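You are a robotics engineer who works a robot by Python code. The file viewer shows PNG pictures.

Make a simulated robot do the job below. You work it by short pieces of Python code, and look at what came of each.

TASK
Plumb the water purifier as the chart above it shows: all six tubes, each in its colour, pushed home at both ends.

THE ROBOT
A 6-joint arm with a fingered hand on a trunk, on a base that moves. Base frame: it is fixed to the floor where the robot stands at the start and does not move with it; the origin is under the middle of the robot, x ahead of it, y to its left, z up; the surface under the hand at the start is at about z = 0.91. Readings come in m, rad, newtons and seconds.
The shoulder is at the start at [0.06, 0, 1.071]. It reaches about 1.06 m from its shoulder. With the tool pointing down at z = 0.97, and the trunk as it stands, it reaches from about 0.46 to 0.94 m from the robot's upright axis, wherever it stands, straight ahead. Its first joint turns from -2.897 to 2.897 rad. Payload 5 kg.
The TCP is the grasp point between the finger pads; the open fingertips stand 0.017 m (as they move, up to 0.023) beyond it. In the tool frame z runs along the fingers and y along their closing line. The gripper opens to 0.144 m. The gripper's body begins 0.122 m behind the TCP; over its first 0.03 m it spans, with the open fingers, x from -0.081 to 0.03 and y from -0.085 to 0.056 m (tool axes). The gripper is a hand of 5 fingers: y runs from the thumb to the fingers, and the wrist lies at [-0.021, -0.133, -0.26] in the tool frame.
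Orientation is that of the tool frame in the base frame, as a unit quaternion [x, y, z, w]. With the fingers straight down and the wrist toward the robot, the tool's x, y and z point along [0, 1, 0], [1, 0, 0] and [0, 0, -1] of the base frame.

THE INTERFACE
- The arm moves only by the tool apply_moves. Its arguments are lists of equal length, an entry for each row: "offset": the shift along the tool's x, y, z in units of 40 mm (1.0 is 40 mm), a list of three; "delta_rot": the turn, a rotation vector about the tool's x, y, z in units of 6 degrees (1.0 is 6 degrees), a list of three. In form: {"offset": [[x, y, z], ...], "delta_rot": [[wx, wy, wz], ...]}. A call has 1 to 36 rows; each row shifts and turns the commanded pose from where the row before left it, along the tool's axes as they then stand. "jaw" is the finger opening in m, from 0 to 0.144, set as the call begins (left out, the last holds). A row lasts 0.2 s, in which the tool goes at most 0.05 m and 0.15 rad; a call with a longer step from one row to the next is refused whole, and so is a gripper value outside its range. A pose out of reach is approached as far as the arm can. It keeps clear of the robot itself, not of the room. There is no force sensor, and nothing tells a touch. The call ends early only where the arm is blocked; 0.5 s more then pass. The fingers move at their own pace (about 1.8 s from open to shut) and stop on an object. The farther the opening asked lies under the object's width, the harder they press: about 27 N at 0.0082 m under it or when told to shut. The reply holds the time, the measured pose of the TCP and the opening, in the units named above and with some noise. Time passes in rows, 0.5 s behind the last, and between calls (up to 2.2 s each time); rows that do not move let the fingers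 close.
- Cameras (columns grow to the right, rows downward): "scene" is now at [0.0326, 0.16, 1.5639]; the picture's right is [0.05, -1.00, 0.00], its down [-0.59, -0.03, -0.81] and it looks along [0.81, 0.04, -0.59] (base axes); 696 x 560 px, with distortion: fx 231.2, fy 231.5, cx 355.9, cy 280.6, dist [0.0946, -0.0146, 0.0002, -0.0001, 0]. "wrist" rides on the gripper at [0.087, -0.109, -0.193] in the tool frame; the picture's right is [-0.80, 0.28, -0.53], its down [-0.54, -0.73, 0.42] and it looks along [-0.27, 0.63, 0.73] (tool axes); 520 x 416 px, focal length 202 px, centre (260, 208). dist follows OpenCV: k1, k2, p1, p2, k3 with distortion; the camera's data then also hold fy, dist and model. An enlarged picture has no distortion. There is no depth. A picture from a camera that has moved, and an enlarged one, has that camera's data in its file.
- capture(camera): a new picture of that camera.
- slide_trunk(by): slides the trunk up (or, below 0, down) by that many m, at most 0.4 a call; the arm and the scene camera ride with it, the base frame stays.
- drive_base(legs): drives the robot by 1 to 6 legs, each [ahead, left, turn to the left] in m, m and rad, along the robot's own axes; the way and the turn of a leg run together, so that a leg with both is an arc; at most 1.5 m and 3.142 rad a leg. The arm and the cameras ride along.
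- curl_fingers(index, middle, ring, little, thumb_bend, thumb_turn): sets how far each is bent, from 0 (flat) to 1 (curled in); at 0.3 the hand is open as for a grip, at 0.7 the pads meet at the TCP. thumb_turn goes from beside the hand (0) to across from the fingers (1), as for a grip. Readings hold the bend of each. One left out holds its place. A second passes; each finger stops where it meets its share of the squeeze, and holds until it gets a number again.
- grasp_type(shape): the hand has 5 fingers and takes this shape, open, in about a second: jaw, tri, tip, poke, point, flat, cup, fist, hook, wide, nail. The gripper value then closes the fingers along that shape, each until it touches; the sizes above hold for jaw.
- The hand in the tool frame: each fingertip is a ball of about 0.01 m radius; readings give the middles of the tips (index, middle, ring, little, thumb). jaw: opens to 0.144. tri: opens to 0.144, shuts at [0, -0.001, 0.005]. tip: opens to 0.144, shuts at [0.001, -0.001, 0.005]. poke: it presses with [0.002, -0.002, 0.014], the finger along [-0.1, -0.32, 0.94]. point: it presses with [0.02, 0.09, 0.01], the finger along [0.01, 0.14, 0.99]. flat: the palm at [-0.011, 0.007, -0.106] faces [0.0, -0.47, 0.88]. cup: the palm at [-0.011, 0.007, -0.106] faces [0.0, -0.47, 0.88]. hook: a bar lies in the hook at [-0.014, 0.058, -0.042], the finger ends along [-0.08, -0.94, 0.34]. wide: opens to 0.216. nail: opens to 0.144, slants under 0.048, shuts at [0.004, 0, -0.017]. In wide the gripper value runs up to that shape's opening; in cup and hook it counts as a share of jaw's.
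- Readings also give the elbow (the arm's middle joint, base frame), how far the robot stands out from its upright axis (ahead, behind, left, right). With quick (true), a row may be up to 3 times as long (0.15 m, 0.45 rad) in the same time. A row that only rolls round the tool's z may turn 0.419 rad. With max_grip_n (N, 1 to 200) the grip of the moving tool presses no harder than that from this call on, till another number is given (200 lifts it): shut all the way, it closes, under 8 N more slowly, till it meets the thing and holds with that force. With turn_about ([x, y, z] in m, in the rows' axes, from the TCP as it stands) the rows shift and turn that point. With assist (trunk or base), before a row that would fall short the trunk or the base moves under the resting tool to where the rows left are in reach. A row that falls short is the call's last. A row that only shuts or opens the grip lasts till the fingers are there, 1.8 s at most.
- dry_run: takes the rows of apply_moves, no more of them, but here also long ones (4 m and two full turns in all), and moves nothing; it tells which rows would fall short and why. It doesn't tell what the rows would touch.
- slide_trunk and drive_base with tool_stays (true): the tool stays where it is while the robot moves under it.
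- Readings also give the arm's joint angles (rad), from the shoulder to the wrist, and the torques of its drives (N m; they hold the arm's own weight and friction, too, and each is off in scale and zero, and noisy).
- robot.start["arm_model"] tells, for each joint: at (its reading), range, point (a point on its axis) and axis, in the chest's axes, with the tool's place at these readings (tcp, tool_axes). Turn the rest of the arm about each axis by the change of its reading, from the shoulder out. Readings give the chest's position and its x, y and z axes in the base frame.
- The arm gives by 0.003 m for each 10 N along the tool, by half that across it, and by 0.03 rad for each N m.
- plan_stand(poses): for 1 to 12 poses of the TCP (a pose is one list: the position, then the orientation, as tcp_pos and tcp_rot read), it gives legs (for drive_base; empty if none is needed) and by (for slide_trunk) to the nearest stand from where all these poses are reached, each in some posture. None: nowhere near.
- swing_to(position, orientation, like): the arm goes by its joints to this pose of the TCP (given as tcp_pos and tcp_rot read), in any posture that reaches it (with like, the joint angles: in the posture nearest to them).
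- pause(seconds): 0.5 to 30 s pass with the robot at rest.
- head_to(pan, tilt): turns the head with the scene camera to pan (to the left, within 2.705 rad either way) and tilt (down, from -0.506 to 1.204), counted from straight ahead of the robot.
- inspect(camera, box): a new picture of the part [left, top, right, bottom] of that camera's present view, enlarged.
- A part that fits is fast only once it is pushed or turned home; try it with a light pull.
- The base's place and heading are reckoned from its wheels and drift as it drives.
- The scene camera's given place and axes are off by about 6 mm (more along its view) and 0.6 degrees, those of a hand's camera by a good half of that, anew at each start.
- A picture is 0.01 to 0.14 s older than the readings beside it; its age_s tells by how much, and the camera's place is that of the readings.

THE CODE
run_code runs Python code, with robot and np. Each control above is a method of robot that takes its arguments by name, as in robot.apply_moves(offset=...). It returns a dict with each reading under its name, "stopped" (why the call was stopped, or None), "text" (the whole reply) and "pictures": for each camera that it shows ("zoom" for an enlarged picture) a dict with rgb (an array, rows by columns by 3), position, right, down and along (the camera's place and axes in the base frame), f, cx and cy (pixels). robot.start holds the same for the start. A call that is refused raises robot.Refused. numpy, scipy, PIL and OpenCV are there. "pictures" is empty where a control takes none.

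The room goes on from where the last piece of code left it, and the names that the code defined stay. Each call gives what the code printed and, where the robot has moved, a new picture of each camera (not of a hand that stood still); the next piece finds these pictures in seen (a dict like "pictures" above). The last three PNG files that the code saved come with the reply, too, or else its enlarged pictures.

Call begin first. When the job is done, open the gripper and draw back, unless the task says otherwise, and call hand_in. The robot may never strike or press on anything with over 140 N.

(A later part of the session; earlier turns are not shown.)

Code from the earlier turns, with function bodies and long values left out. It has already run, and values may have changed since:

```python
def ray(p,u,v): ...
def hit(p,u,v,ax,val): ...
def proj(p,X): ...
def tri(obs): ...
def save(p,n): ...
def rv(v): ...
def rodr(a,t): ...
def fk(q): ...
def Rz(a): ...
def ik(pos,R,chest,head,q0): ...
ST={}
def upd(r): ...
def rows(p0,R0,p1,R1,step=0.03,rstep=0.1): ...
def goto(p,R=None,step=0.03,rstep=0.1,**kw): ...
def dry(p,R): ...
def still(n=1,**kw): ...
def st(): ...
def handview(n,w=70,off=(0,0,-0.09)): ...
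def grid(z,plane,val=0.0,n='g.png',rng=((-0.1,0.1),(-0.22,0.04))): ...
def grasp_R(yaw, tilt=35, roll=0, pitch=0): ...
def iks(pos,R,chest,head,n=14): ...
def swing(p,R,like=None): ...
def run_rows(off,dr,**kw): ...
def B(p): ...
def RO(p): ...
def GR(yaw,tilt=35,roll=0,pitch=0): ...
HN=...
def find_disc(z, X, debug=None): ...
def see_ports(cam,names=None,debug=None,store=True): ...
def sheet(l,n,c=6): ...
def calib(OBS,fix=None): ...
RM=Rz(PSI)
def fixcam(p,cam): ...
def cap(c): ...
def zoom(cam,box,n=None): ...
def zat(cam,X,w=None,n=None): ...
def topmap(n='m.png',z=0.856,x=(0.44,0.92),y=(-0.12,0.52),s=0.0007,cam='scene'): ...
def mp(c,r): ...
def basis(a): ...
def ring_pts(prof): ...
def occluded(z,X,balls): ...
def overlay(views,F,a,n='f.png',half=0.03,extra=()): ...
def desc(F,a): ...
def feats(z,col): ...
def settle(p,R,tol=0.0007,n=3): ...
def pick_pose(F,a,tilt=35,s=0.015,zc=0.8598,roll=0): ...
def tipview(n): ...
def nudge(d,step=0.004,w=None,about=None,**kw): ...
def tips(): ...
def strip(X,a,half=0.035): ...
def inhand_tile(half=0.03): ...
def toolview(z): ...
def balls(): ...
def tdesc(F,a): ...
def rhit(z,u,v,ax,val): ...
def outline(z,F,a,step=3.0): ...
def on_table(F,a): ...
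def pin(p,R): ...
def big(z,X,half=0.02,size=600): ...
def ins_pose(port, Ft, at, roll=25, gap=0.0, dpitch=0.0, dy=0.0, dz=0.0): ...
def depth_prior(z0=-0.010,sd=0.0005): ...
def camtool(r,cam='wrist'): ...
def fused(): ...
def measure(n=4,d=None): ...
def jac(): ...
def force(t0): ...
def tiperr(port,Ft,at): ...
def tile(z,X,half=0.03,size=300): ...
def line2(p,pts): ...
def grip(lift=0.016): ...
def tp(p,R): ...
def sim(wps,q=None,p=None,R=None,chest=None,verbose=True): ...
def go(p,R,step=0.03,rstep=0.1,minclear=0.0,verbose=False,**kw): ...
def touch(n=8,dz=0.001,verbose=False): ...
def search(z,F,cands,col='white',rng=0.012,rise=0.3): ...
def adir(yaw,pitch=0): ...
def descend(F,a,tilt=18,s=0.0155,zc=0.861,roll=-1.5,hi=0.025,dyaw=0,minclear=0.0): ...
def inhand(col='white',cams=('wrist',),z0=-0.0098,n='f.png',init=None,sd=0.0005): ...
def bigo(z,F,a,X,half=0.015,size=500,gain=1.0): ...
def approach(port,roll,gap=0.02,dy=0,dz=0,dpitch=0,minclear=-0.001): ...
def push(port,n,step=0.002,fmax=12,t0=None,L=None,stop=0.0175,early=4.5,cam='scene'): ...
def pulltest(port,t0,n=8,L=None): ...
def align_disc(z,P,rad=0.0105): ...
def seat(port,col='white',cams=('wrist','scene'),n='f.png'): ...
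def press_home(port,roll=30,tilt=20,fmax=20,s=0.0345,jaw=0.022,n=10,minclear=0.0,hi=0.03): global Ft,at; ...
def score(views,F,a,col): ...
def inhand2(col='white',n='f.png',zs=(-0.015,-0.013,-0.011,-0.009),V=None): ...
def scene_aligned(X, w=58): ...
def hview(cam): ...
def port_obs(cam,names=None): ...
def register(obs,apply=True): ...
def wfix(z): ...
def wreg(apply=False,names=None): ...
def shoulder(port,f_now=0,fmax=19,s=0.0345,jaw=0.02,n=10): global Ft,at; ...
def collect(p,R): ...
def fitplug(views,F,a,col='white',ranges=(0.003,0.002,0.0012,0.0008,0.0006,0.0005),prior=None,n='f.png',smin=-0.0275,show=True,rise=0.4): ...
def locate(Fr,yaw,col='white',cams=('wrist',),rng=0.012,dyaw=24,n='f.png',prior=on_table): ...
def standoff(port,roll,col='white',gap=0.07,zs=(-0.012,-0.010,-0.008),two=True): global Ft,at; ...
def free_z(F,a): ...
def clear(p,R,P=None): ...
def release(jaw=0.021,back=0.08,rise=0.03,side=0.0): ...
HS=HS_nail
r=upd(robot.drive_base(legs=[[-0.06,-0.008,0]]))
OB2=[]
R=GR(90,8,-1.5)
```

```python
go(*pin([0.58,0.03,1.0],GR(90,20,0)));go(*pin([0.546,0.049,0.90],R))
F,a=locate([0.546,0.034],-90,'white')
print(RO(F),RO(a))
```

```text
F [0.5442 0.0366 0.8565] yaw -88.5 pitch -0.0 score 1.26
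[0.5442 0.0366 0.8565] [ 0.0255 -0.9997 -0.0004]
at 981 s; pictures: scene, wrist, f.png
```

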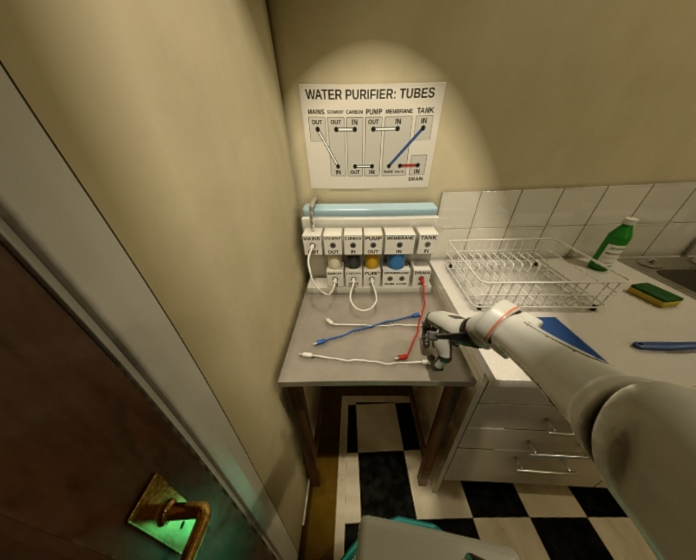

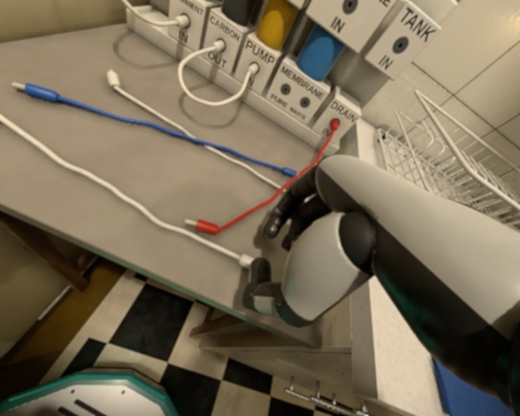

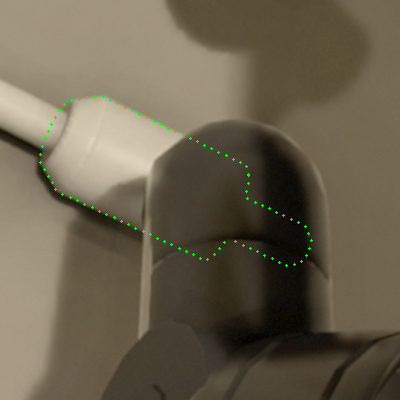

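```python
go(*pin([0.544,0.050,0.866],R),step=0.008);touch(7)
r=still(1,jaw=0.0,max_grip_n=5);r=still(3);print('shut',r['opening'],*tips())
nudge([0,0,0.005]);nudge(B([-0.033,0.002,0]),step=0.006);nudge([0,0,-0.004])
r=still(3,jaw=0.026);nudge([0,0,0.04],step=0.01)
go(*pin([0.58,-0.02,1.12],GR(80,35,10)),verbose=True);topmap()
```

```text
touch 5 [0.5448 0.0496 0.8618] [ 0.8 -0.8 -7.2] 0.0007
shut 0.0093 [ 0.0046  0.0132 -0.0155] [ 0.0023 -0.019  -0.0186]
q [ 0.48 -0.07  0.    1.68  0.24  1.55 -0.76] err 0.000 dq 0.11 min|q6| 0.76 margin 0.19 [(0.064, 'table', 'itip'), (0.069, 'counter', 'lPIP')]
at 998 s; pictures: scene, wrist, m.png
```

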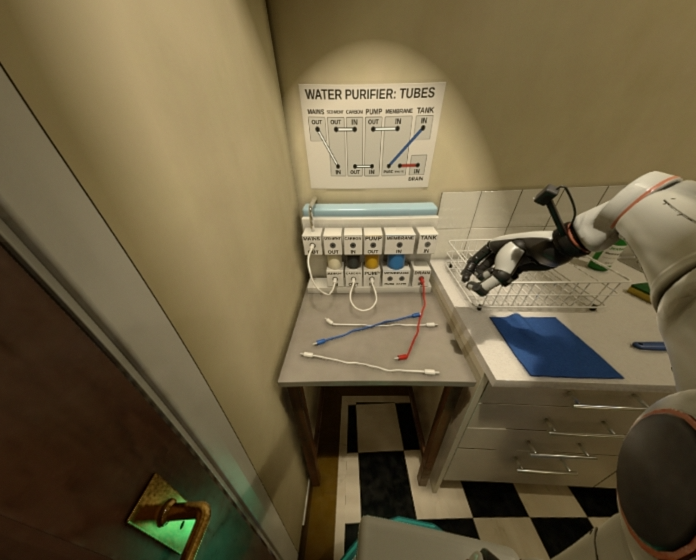

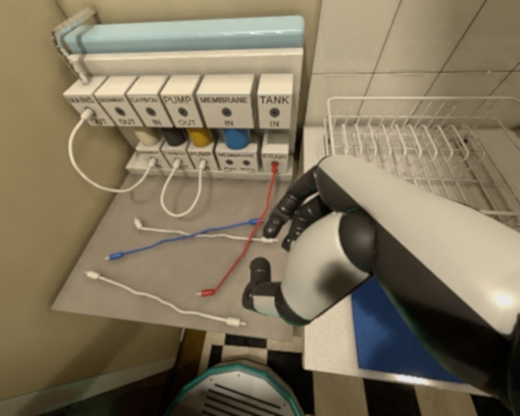

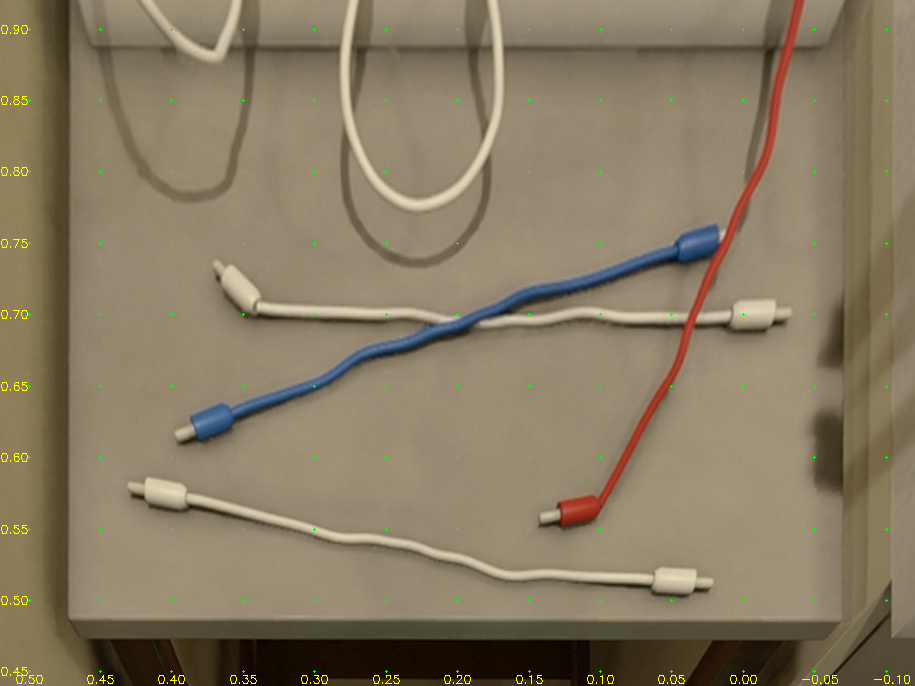

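```python
def lows(p,R,zmax=0.875):
    C=(HS[:,:3]@R.T+p)@RM
    return [(HN[i],C[i].round(3).tolist(),round(float(C[i,2]-HS[i,3]),4)) for i in range(len(C)) if C[i,2]-HS[i,3]<zmax]
R=GR(110,18,-1.5)
print(lows(*pin([0.624,0.372,0.862],R)))
print(sim([pin([0.60,0.25,1.0],GR(100,25,0)),pin([0.624,0.372,0.90],R),pin([0.624,0.372,0.862],R)]))
still(1,jaw=0.025)
go(*pin([0.60,0.25,1.0],GR(100,25,0)));go(*pin([0.630,0.352,0.90],R))
F,a=locate([0.619,0.385],110,'blue')
```

```text
[('itip', [0.637, 0.379, 0.862], 0.8519), ('iDIP', [0.661, 0.386, 0.867], 0.8563), ('ttip', [0.61, 0.366, 0.862], 0.8514), ('tIP', [0.587, 0.353, 0.865], 0.8506)]
q [-0.19 -0.16  0.    2.06  0.46  0.83 -0.6 ] err 0.000 dq 0.07 min|q6| 0.83 margin 0.51 [(0.087, 'rack', 'lPIP'), (0.14, 'table', 'tIP')]
q [-0.48  0.09  0.    2.02  0.55  0.49 -0.57] err 0.000 dq 0.06 min|q6| 0.49 margin 0.50 [(0.04, 'table', 'tIP'), (0.087, 'wall', 'iDIP')]
q [-0.48  0.14  0.    2.06  0.72  0.41 -0.72] err 0.000 dq 0.09 min|q6| 0.41 margin 0.51 [(0.002, 'table', 'tIP'), (0.087, 'wall', 'iDIP')]
(True, array([-0.4781,  0.142 ,  0.    ,  2.0601,  0.7222,  0.4111, -0.7157]))
F [0.6189 0.3855 0.8564] yaw 112.8 pitch 0.2 score 2.34
at 1006 s; pictures: scene, wrist, f.png
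```

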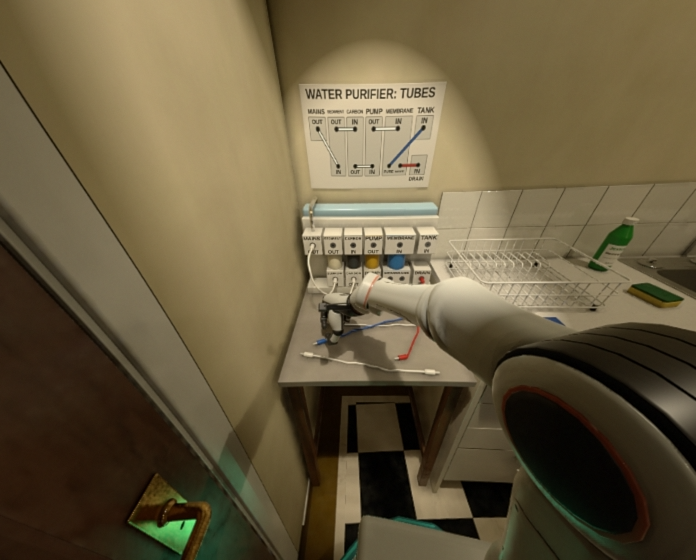

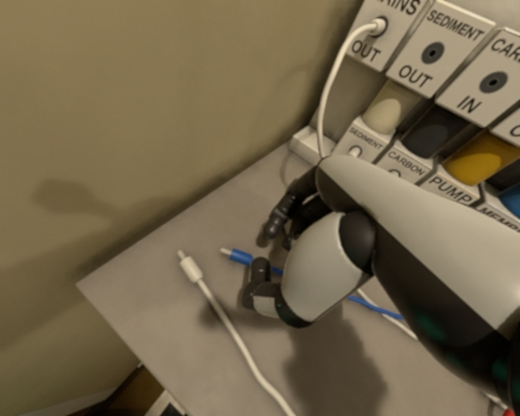

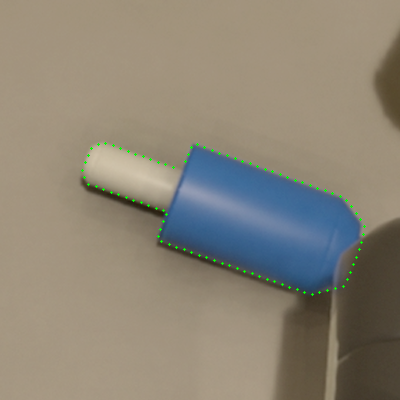

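```python
pg,R=descend(F,a,tilt=18)
ok=grip();print(ok)
if ok:
    r=still(3,jaw=0.0,max_grip_n=21);print(r['opening'],*tips())
    Ft,at=inhand('blue')
```

```text
q [-0.46  0.12  0.    2.02  0.65  0.51 -0.73] err 0.000 dq 0.08 min|q6| 0.51 margin 0.55 [(0.026, 'table', 'tIP'), (0.086, 'wall', 'iPIP')]
q [-0.46  0.15  0.    2.04  0.74  0.47 -0.81] err 0.000 dq 0.09 min|q6| 0.47 margin 0.52 [(0.005, 'table', 'tIP'), (0.086, 'wall', 'iPIP')]
touch 3 [0.6255 0.3702 0.8615] [ 1.5  0.9 -5.1] 0.0
shut 0.0091 [ 0.0054  0.013  -0.0163] [ 0.0026 -0.0178 -0.0183]
lifted 0.0088 [ 0.0046  0.0132 -0.0157] [ 0.0026 -0.0178 -0.0183]
True
0.0075 [ 0.005   0.0117 -0.015 ] [ 0.0038 -0.0171 -0.0198]
tool F [ 0.0166 -0.0009 -0.005 ] a [0.9341 0.005  0.357 ] tilt 20.9 side 0.3 pivot [ 0.004  -0.001  -0.0099] open 0.0075 [ 0.005   0.0117 -0.015 ] [ 0.0038 -0.0171 -0.0198]
at 1019 s; pictures: scene, wrist, a.png, f.png
```

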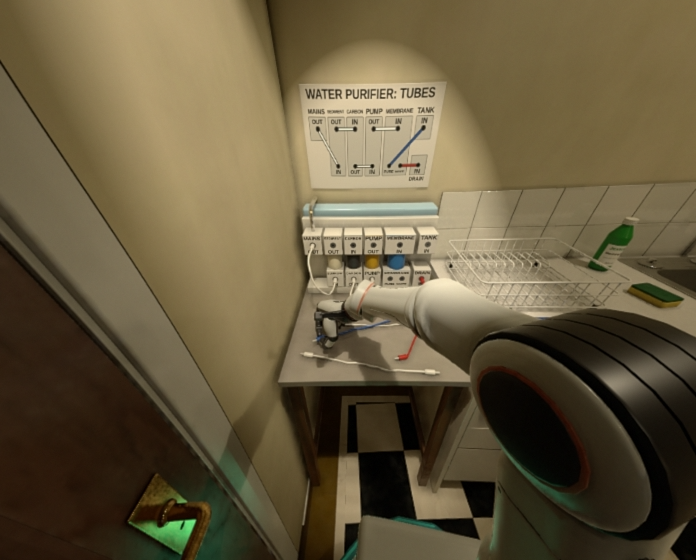

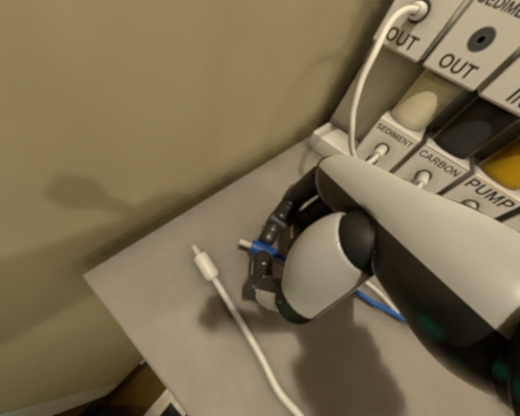

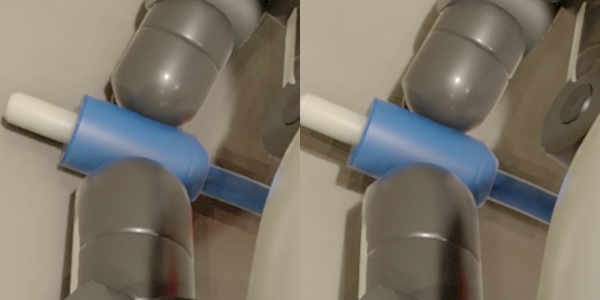

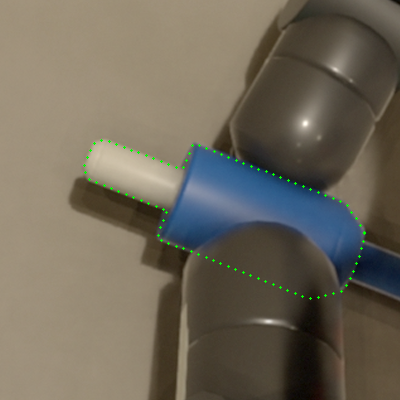

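```python
W=[pin([0.635,0.35,0.95],GR(112,30,0)),pin([0.665,0.28,1.07],GR(110,45,0)),pin([0.69,0.19,1.18],GR(105,55,5)),pin([0.69,0.15,1.25],GR(90,55,10))]
ok,_=sim(W)
if ok:
    for w in W: go(*w,step=0.015,rstep=0.06);print(ST['r']['opening'],*tips())
    still(3)
    zoom('scene',[260,150,480,400],'b.png')
```

```text
q [-0.32  0.11  0.    1.92  0.7   0.82 -0.85] err 0.000 dq 0.11 min|q6| 0.60 margin 0.57 [(0.04, 'table', 'tIP'), (0.095, 'wall', 'iDIP')]
q [-0.08  0.15  0.    1.69  0.67  1.29 -0.9 ] err 0.000 dq 0.10 min|q6| 0.92 margin 0.68 [(0.113, 'table', 'tIP'), (0.123, 'wall', 'iDIP')]
q [ 0.11  0.25  0.    1.35  0.53  1.67 -0.75] err 0.000 dq 0.08 min|q6| 1.36 margin 0.94 [(0.126, 'blocks', 'lMCP'), (0.182, 'pumpin', 'lPIP')]
q [ 0.17  0.16  0.    1.27  0.43  1.63 -0.41] err 0.000 dq 0.12 min|q6| 1.63 margin 1.21 [(0.149, 'blocks', 'lMCP'), (0.207, 'plate', 'lMCP')]
0.0074 [ 0.005   0.0117 -0.015 ] [ 0.0038 -0.0171 -0.0198]
0.0069 [ 0.005   0.0117 -0.015 ] [ 0.0036 -0.0168 -0.0188]
0.0051 [ 0.0053  0.0112 -0.0155] [ 0.0027 -0.016  -0.0176]
0.0048 [ 0.0053  0.0112 -0.0155] [ 0.0035 -0.0158 -0.0183]
at 1029 s; pictures: scene, wrist, b.png
```

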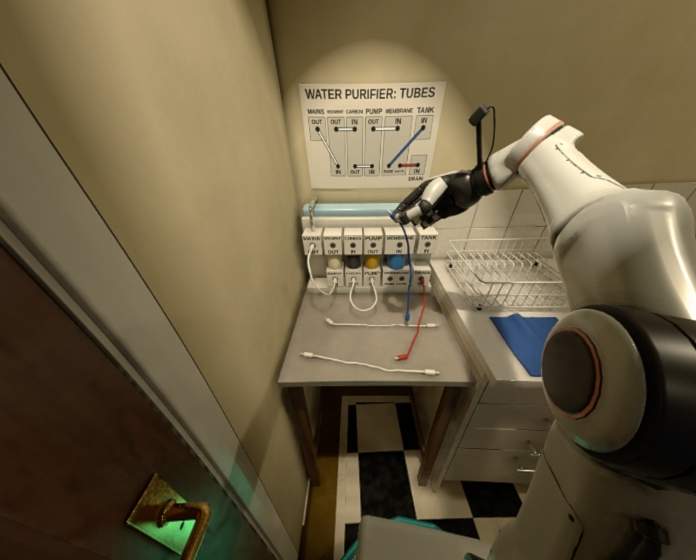

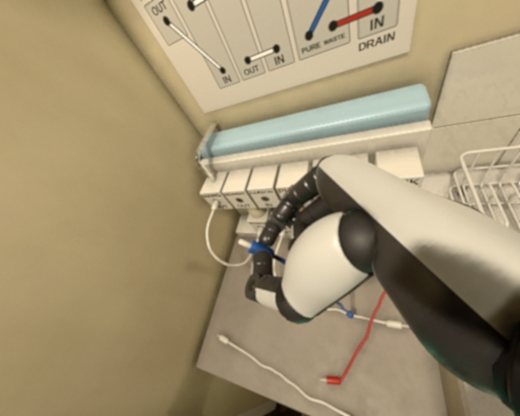

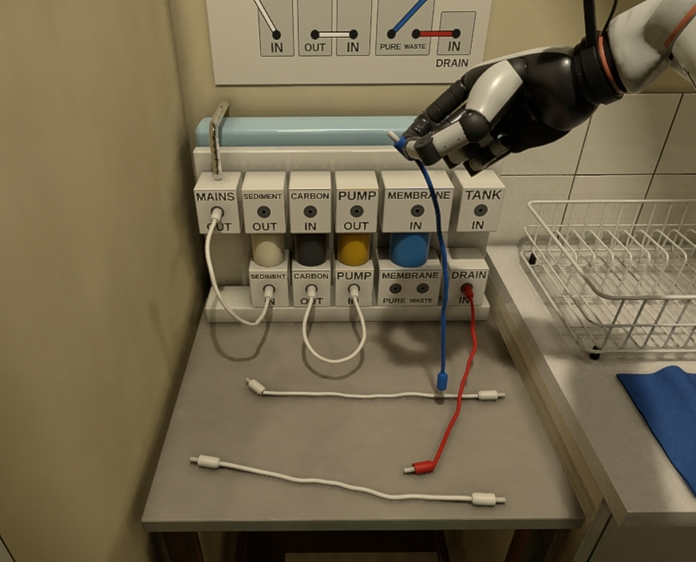

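```python
W=[pin([0.66,0.20,1.25],GR(50,50,22)),pin([0.64,0.245,1.245],GR(-10,45,33))]
ok,q=sim(W+[pin([0.66,0.23,1.19],GR(-15,42,33)),pin([0.71,0.20,1.10],GR(-15,35,35)),pin([0.76,0.16,1.02],GR(-10,25,38))])
if ok:
    for w in W: go(*w,step=0.015,rstep=0.06);print(ST['r']['opening'],*tips())
    still(4)
    Ft,at=inhand('blue',init=(Ft,at))
    zoom('scene',[260,150,480,400],'b.png')
```

```text
q [-0.15 -0.19  0.    1.55 -0.06  1.21  0.78] err 0.000 dq 0.17 min|q6| 1.21 margin 1.01 [(0.196, 'blocks', 'rPIP'), (0.24, 'plate', 'iPIP')]
q [-0.7  -0.04  0.    1.36 -1.12  1.81  2.15] err 0.000 dq 0.17 min|q6| 1.19 margin 0.85 [(0.12, 'wall', 'j6'), (0.232, 'blocks', 'iDIP')]
q [-0.65 -0.01  0.    1.44 -1.06  1.72  2.25] err 0.000 dq 0.03 min|q6| 1.72 margin 0.75 [(0.122, 'wall', 'j6'), (0.234, 'blocks', 'itip')]
q [-0.48  0.06  0.    1.54 -0.81  1.46  2.19] err 0.000 dq 0.07 min|q6| 1.46 margin 0.76 [(0.14, 'wall', 'j6'), (0.165, 'blocks', 'tIP')]
q [-0.28  0.22  0.    1.49 -0.51  1.31  1.82] err 0.000 dq 0.10 min|q6| 1.31 margin 0.89 [(0.118, 'blocks', 'tIP'), (0.124, 'pumpin', 'itip')]
0.0043 [ 0.0051  0.0106 -0.0155] [ 0.0035 -0.0158 -0.0183]
0.0043 [ 0.0051  0.0106 -0.0155] [ 0.0032 -0.0161 -0.0177]
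tool F [ 0.0165 -0.0007 -0.0031] a [0.8806 0.1204 0.4584] tilt 27.5 side 6.9 pivot [ 0.004  -0.0024 -0.0096] open 0.0043 [ 0.0051  0.0106 -0.0155] [ 0.0032 -0.0161 -0.0177]
at 1039 s; pictures: scene, wrist, f.png, b.png
```

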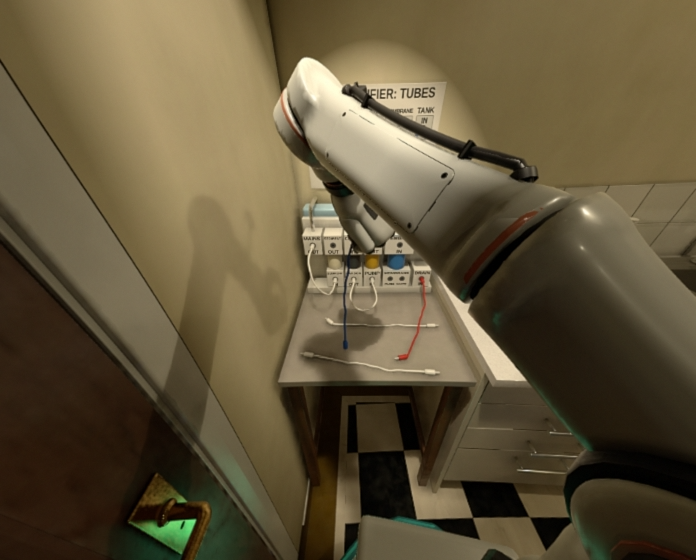

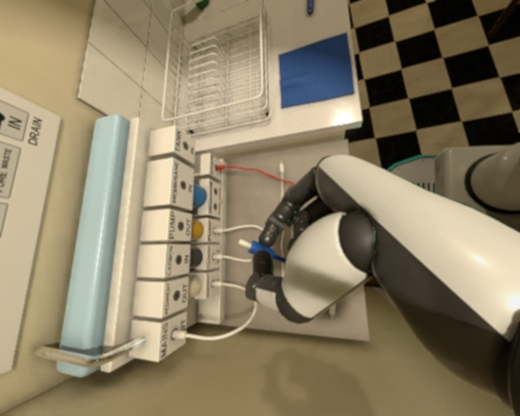

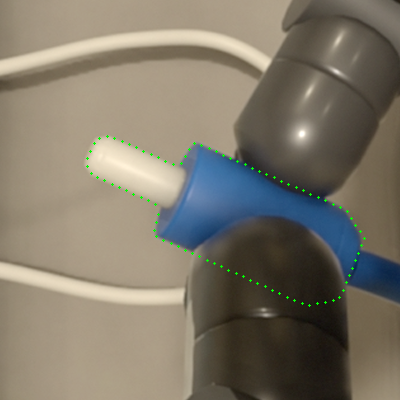

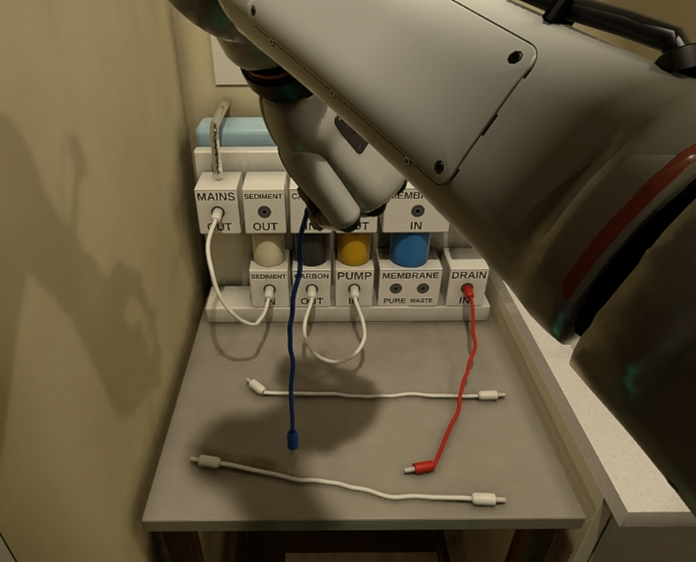

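```python
W=[pin([0.655,0.238,1.205],GR(-15,45,33)),pin([0.685,0.22,1.15],GR(-15,42,33)),pin([0.725,0.19,1.08],GR(-15,35,35)),pin([0.765,0.155,1.01],GR(-10,25,38))]
for w in W: go(*w,step=0.012,rstep=0.05);print(ST['r']['opening'],*tips())
still(2)
Ft,at=inhand2('blue',zs=(-0.014,-0.012,-0.010,-0.008,-0.006))
zoom('scene',[260,150,480,400],'b.png')
```

```text
0.0043 [ 0.0051  0.0106 -0.0155] [ 0.0032 -0.0161 -0.0177]
0.0043 [ 0.0051  0.0106 -0.0155] [ 0.0032 -0.0161 -0.0177]
0.0043 [ 0.0051  0.0106 -0.0155] [ 0.0032 -0.0161 -0.0177]
0.0043 [ 0.0051  0.0106 -0.0155] [ 0.0037 -0.0158 -0.0179]
scene shift px [[1.3, -0.5], [1.2, -0.3], [1.0, -0.4]]
[3.06 1.68] tool F [ 0.0168  0.0003 -0.0018] a [0.9415 0.0422 0.3342] tilt 19.5 side 2.4 pivot [ 0.004  -0.0003 -0.0064]
[3.05 1.65] tool F [ 0.0168  0.0003 -0.0018] a [0.9411 0.0443 0.3353] tilt 19.6 side 2.5 pivot [ 0.004  -0.0003 -0.0064]
[2.85 1.83] tool F [ 0.0182 -0.0024 -0.0065] a [ 0.9783 -0.0252  0.2057] tilt 11.9 side -1.4 pivot [ 0.004  -0.002  -0.0094]
open 0.0043 [ 0.0051  0.0106 -0.0155] [ 0.0037 -0.0158 -0.0179]
at 1048 s; pictures: scene, wrist, f.png, b.png
```

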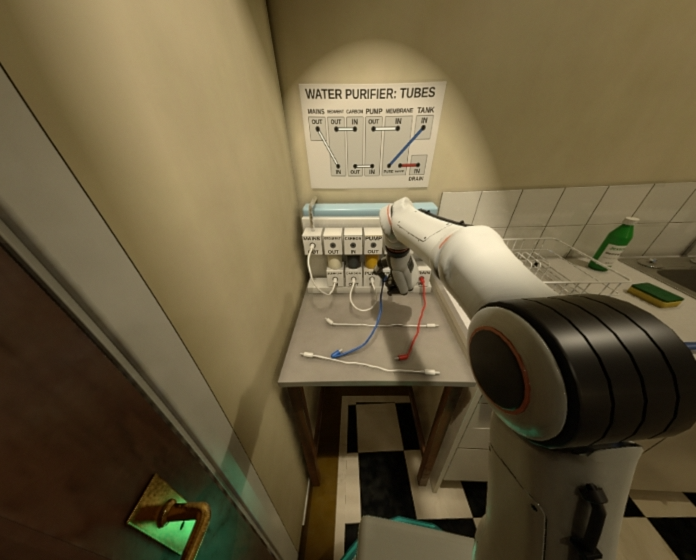

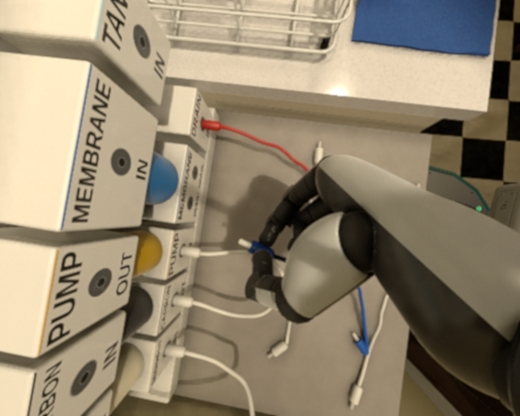

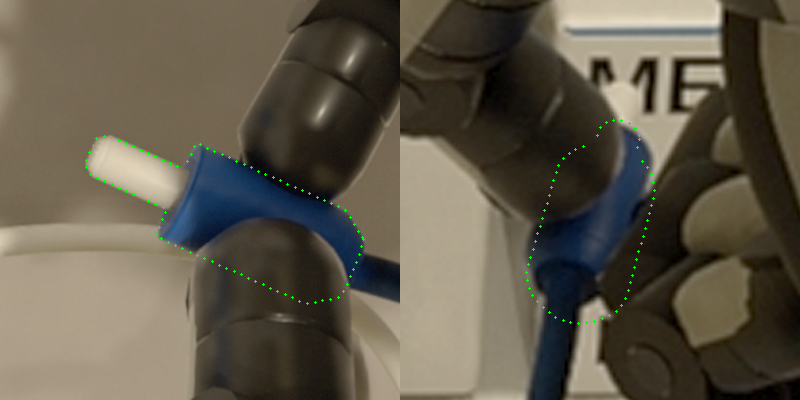

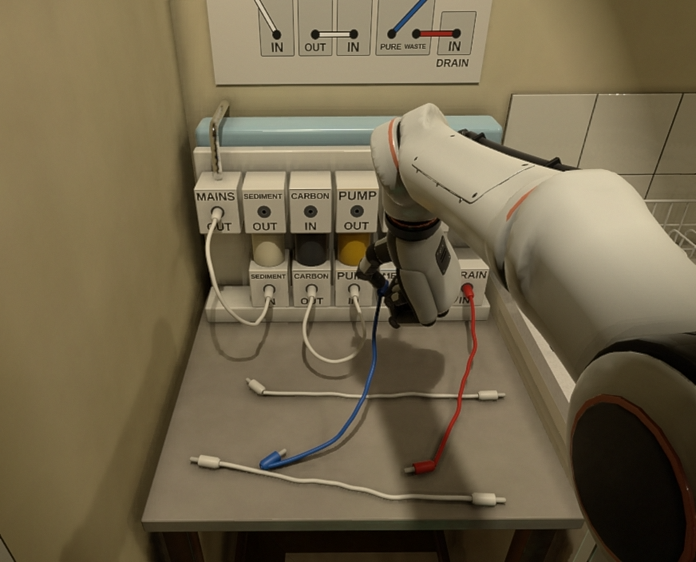

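```python
V=[hview('wrist'),hview('scene')]
L=[]
for z0 in (-0.0095,-0.011,-0.0125):
    F1,a1=inhand('blue',z0=z0,sd=0.0003)
    print(score(V,F1,a1,'blue'))
    L+=bigo(V[0],F1,a1,F1,0.03,gain=1.4)[-1:]+bigo(V[1],F1,a1,F1,0.03,gain=1.6)[-1:]
L+=bigo(V[0],F1,a1,F1,0.03,gain=1.4)[:1]+bigo(V[1],F1,a1,F1,0.03,gain=1.6)[:1]
sheet(L,'a.png',4)
```

```text
scene shift px [[1.3, -0.5], [1.2, -0.3], [1.1, -0.7]]
tool F [ 0.0181 -0.0023 -0.0064] a [ 0.9768 -0.02    0.2133] tilt 12.3 side -1.1 pivot [ 0.004  -0.002  -0.0094] open 0.0043 [ 0.0051  0.0106 -0.0155] [ 0.0037 -0.0158 -0.0179]
[2.8109 1.8274]
tool F [ 0.0186 -0.0031 -0.0076] a [ 0.9758 -0.0084  0.2187] tilt 12.6 side -0.5 pivot [ 0.004  -0.003  -0.0109] open 0.0043 [ 0.0051  0.0106 -0.0155] [ 0.0037 -0.0158 -0.0179]
[2.692 1.756]
tool F [ 0.0191 -0.0039 -0.009 ] a [0.9756 0.0019 0.2196] tilt 12.7 side 0.1 pivot [ 0.004  -0.0039 -0.0124] open 0.0043 [ 0.0051  0.0106 -0.0155] [ 0.0037 -0.0158 -0.0179]
[2.5035 1.6855]
at 1048 s; pictures: f.png, a.png
```

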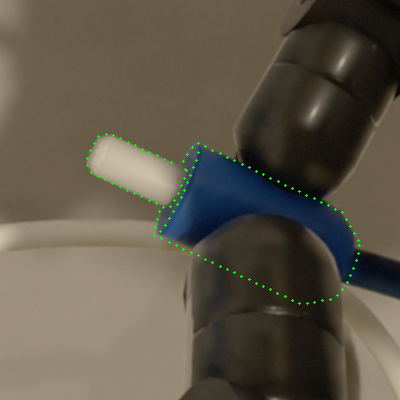

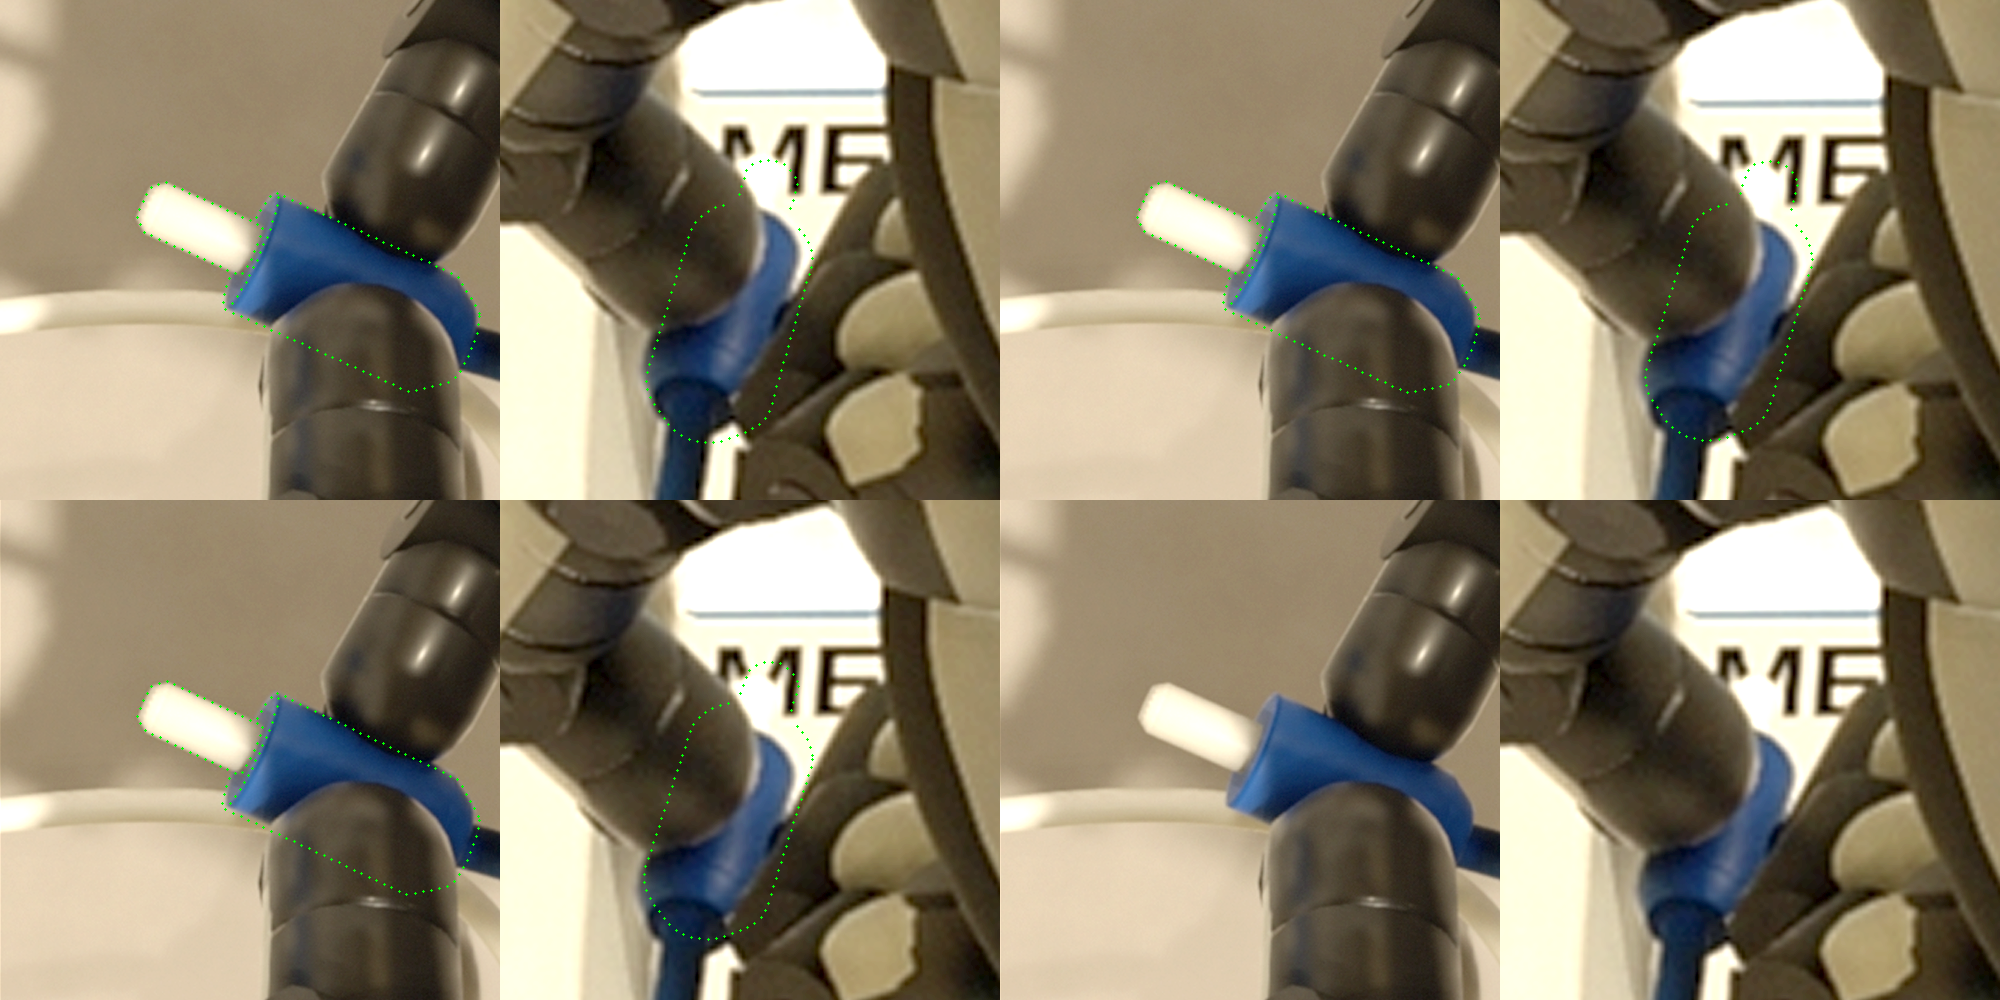

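```python
Ft,at=inhand('blue',z0=-0.0097,sd=0.0003)
for roll in (25,30,35,40,45,50):
    print(roll,clear(*ins_pose('pure',Ft,at,roll,gap=0.0))[:3])
standoff('pure',36,'blue',gap=0.06)
```

```text
tool F [ 0.0182 -0.0024 -0.0065] a [ 0.9769 -0.0174  0.2132] tilt 12.3 side -1.0 pivot [ 0.004  -0.0022 -0.0096] open 0.0043 [ 0.0051  0.0106 -0.0155] [ 0.0037 -0.0158 -0.0179]
25 [(0.007, 'blocks', 'itip'), (0.027, 'plate', 'cam'), (0.028, 'pumpin', 'tIP')]
30 [(0.007, 'blocks', 'itip'), (0.027, 'plate', 'cam'), (0.027, 'plinth', 'iDIP')]
35 [(0.007, 'blocks', 'itip'), (0.023, 'plinth', 'iDIP'), (0.027, 'plate', 'cam')]
40 [(0.007, 'blocks', 'itip'), (0.02, 'plinth', 'iDIP'), (0.025, 'drain', 'iMCP')]
45 [(0.007, 'blocks', 'itip'), (0.017, 'drain', 'iMCP'), (0.017, 'plinth', 'iDIP')]
50 [(0.007, 'blocks', 'itip'), (0.01, 'drain', 'iMCP'), (0.015, 'plinth', 'iDIP')]
q [-0.14  0.55  0.    1.2  -0.45  1.47  1.29] err 0.000 dq 0.14 min|q6| 1.31 margin 1.11 [(0.035, 'blocks', 'cam'), (0.051, 'table', 'iDIP')]
scene shift px [[1.3, -0.1]]
tool F [ 0.0175 -0.0027 -0.0065] a [ 0.9737 -0.0105  0.2275] tilt 13.1 side -0.6 pivot [ 0.004  -0.0025 -0.0097] open 0.0043 [ 0.0051  0.0106 -0.0155] [ 0.003  -0.0162 -0.0175]
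[2.24 2.89] tool F [ 0.0176 -0.0027 -0.0066] a [ 0.9724 -0.0101  0.2333] tilt 13.5 side -0.6 pivot [ 0.004  -0.0026 -0.0099]
[2.24 2.88] tool F [ 0.0176 -0.0027 -0.0067] a [ 0.9727 -0.0092  0.2317] tilt 13.4 side -0.5 pivot [ 0.004  -0.0026 -0.0099]
[2.19 2.9 ] tool F [ 0.0177 -0.0029 -0.007 ] a [ 0.9724 -0.0118  0.2329] tilt 13.5 side -0.7 pivot [ 0.004  -0.0028 -0.0103]
open 0.0043 [ 0.0051  0.0106 -0.0155] [ 0.003  -0.0162 -0.0175]
(array([-0.0463,  0.0022, -0.0001]), array([ 0.443 , -1.2319])) wrist only (array([-0.0463,  0.0022, -0.0001]), array([ 0.2575, -0.9421]))
q [-0.14  0.76  0.    0.87 -0.5   1.59  1.25] err 0.000 dq 0.12 min|q6| 1.50 margin 0.84 [(0.006, 'blocks', 'itip'), (0.022, 'plinth', 'iDIP')]
at 1055 s; pictures: scene, wrist, g.png, f.png, a.png
```

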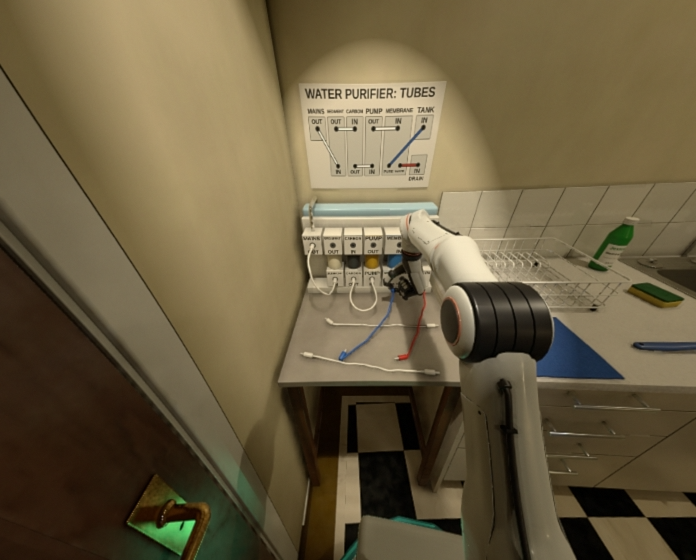

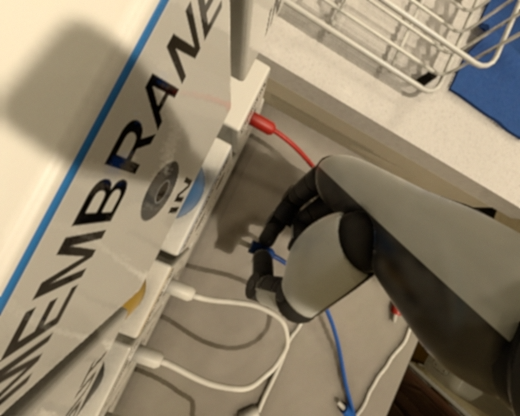

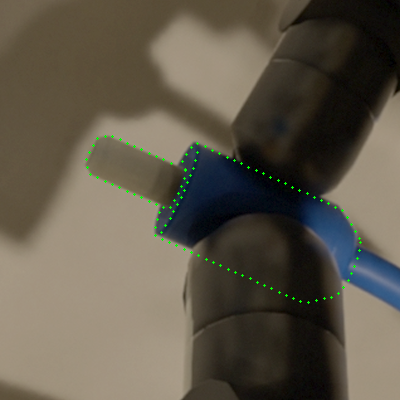

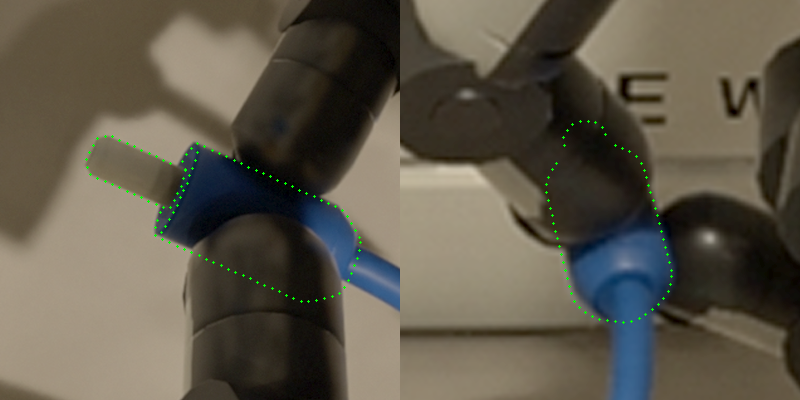

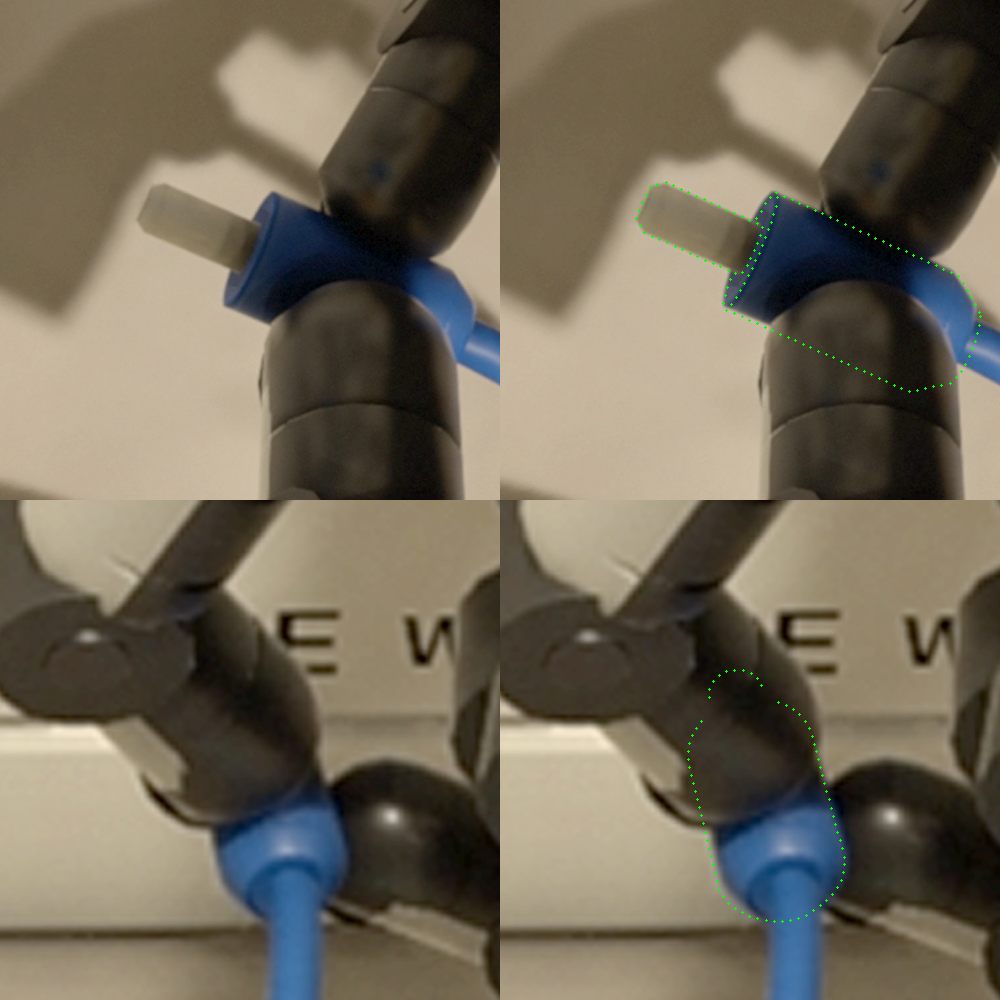

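```python
t0=approach('pure',36,dpitch=-1)
L=[];e,f=push('pure',11,t0=t0,fmax=13,stop=0.0145,L=L);sheet(L,'a.png',5)
```

```text
before [-6.  -0.9 -0. ] [0. 1.]
0 tip mm [-1.8 -0.  -0.2] F [-0.   0.2 -0.2] 0.0044 [ 0.0051  0.0106 -0.0155] [ 0.003  -0.0162 -0.0175]
1 tip mm [0.5 0.1 0.6] F [-0.   0.   0.5] 0.0044 [ 0.0051  0.0106 -0.0155] [ 0.003  -0.0162 -0.0175]
2 tip mm [ 2.3 -0.5 -0.4] F [0.1 0.7 1.2] 0.0044 [ 0.0051  0.0106 -0.0155] [ 0.003  -0.0162 -0.0175]
3 tip mm [ 3.7  0.1 -0.5] F [ 3.  -0.2  3.1] 0.0038 [ 0.007   0.0111 -0.0153] [ 0.004  -0.015  -0.0179]
4 tip mm [ 6.4  0.6 -0.3] F [ 2.6 -0.3  3. ] 0.0036 [ 0.007   0.0111 -0.0153] [ 0.004  -0.015  -0.0179]
5 tip mm [ 7.   0.6 -0.4] F [6.4 1.1 1.7] 0.0036 [ 0.007   0.0111 -0.0153] [ 0.004  -0.015  -0.0179]
6 tip mm [ 8.3 -0.  -0. ] F [9.1 1.1 2.1] 0.0038 [ 0.007   0.0111 -0.0153] [ 0.004  -0.015  -0.0179]
7 tip mm [ 9.1  0.2 -0.5] F [10.4 -0.   2.6] 0.0038 [ 0.007   0.0111 -0.0153] [ 0.004  -0.015  -0.0179]
8 tip mm [ 9.9 -0.6  0.7] F [12.4 -0.1  3.3] 0.0039 [ 0.007   0.0111 -0.0153] [ 0.004  -0.015  -0.0179]
9 tip mm [14.4 -0.2  0. ] F [9.2 1.2 3.4] 0.0038 [ 0.007   0.0111 -0.0153] [ 0.004  -0.015  -0.0179]
10 tip mm [14.7 -0.3 -0. ] F [13.2  0.3  2.4] 0.0039 [ 0.007   0.0111 -0.0153] [ 0.004  -0.015  -0.0179]
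at 1073 s; pictures: scene, wrist, a.png
```

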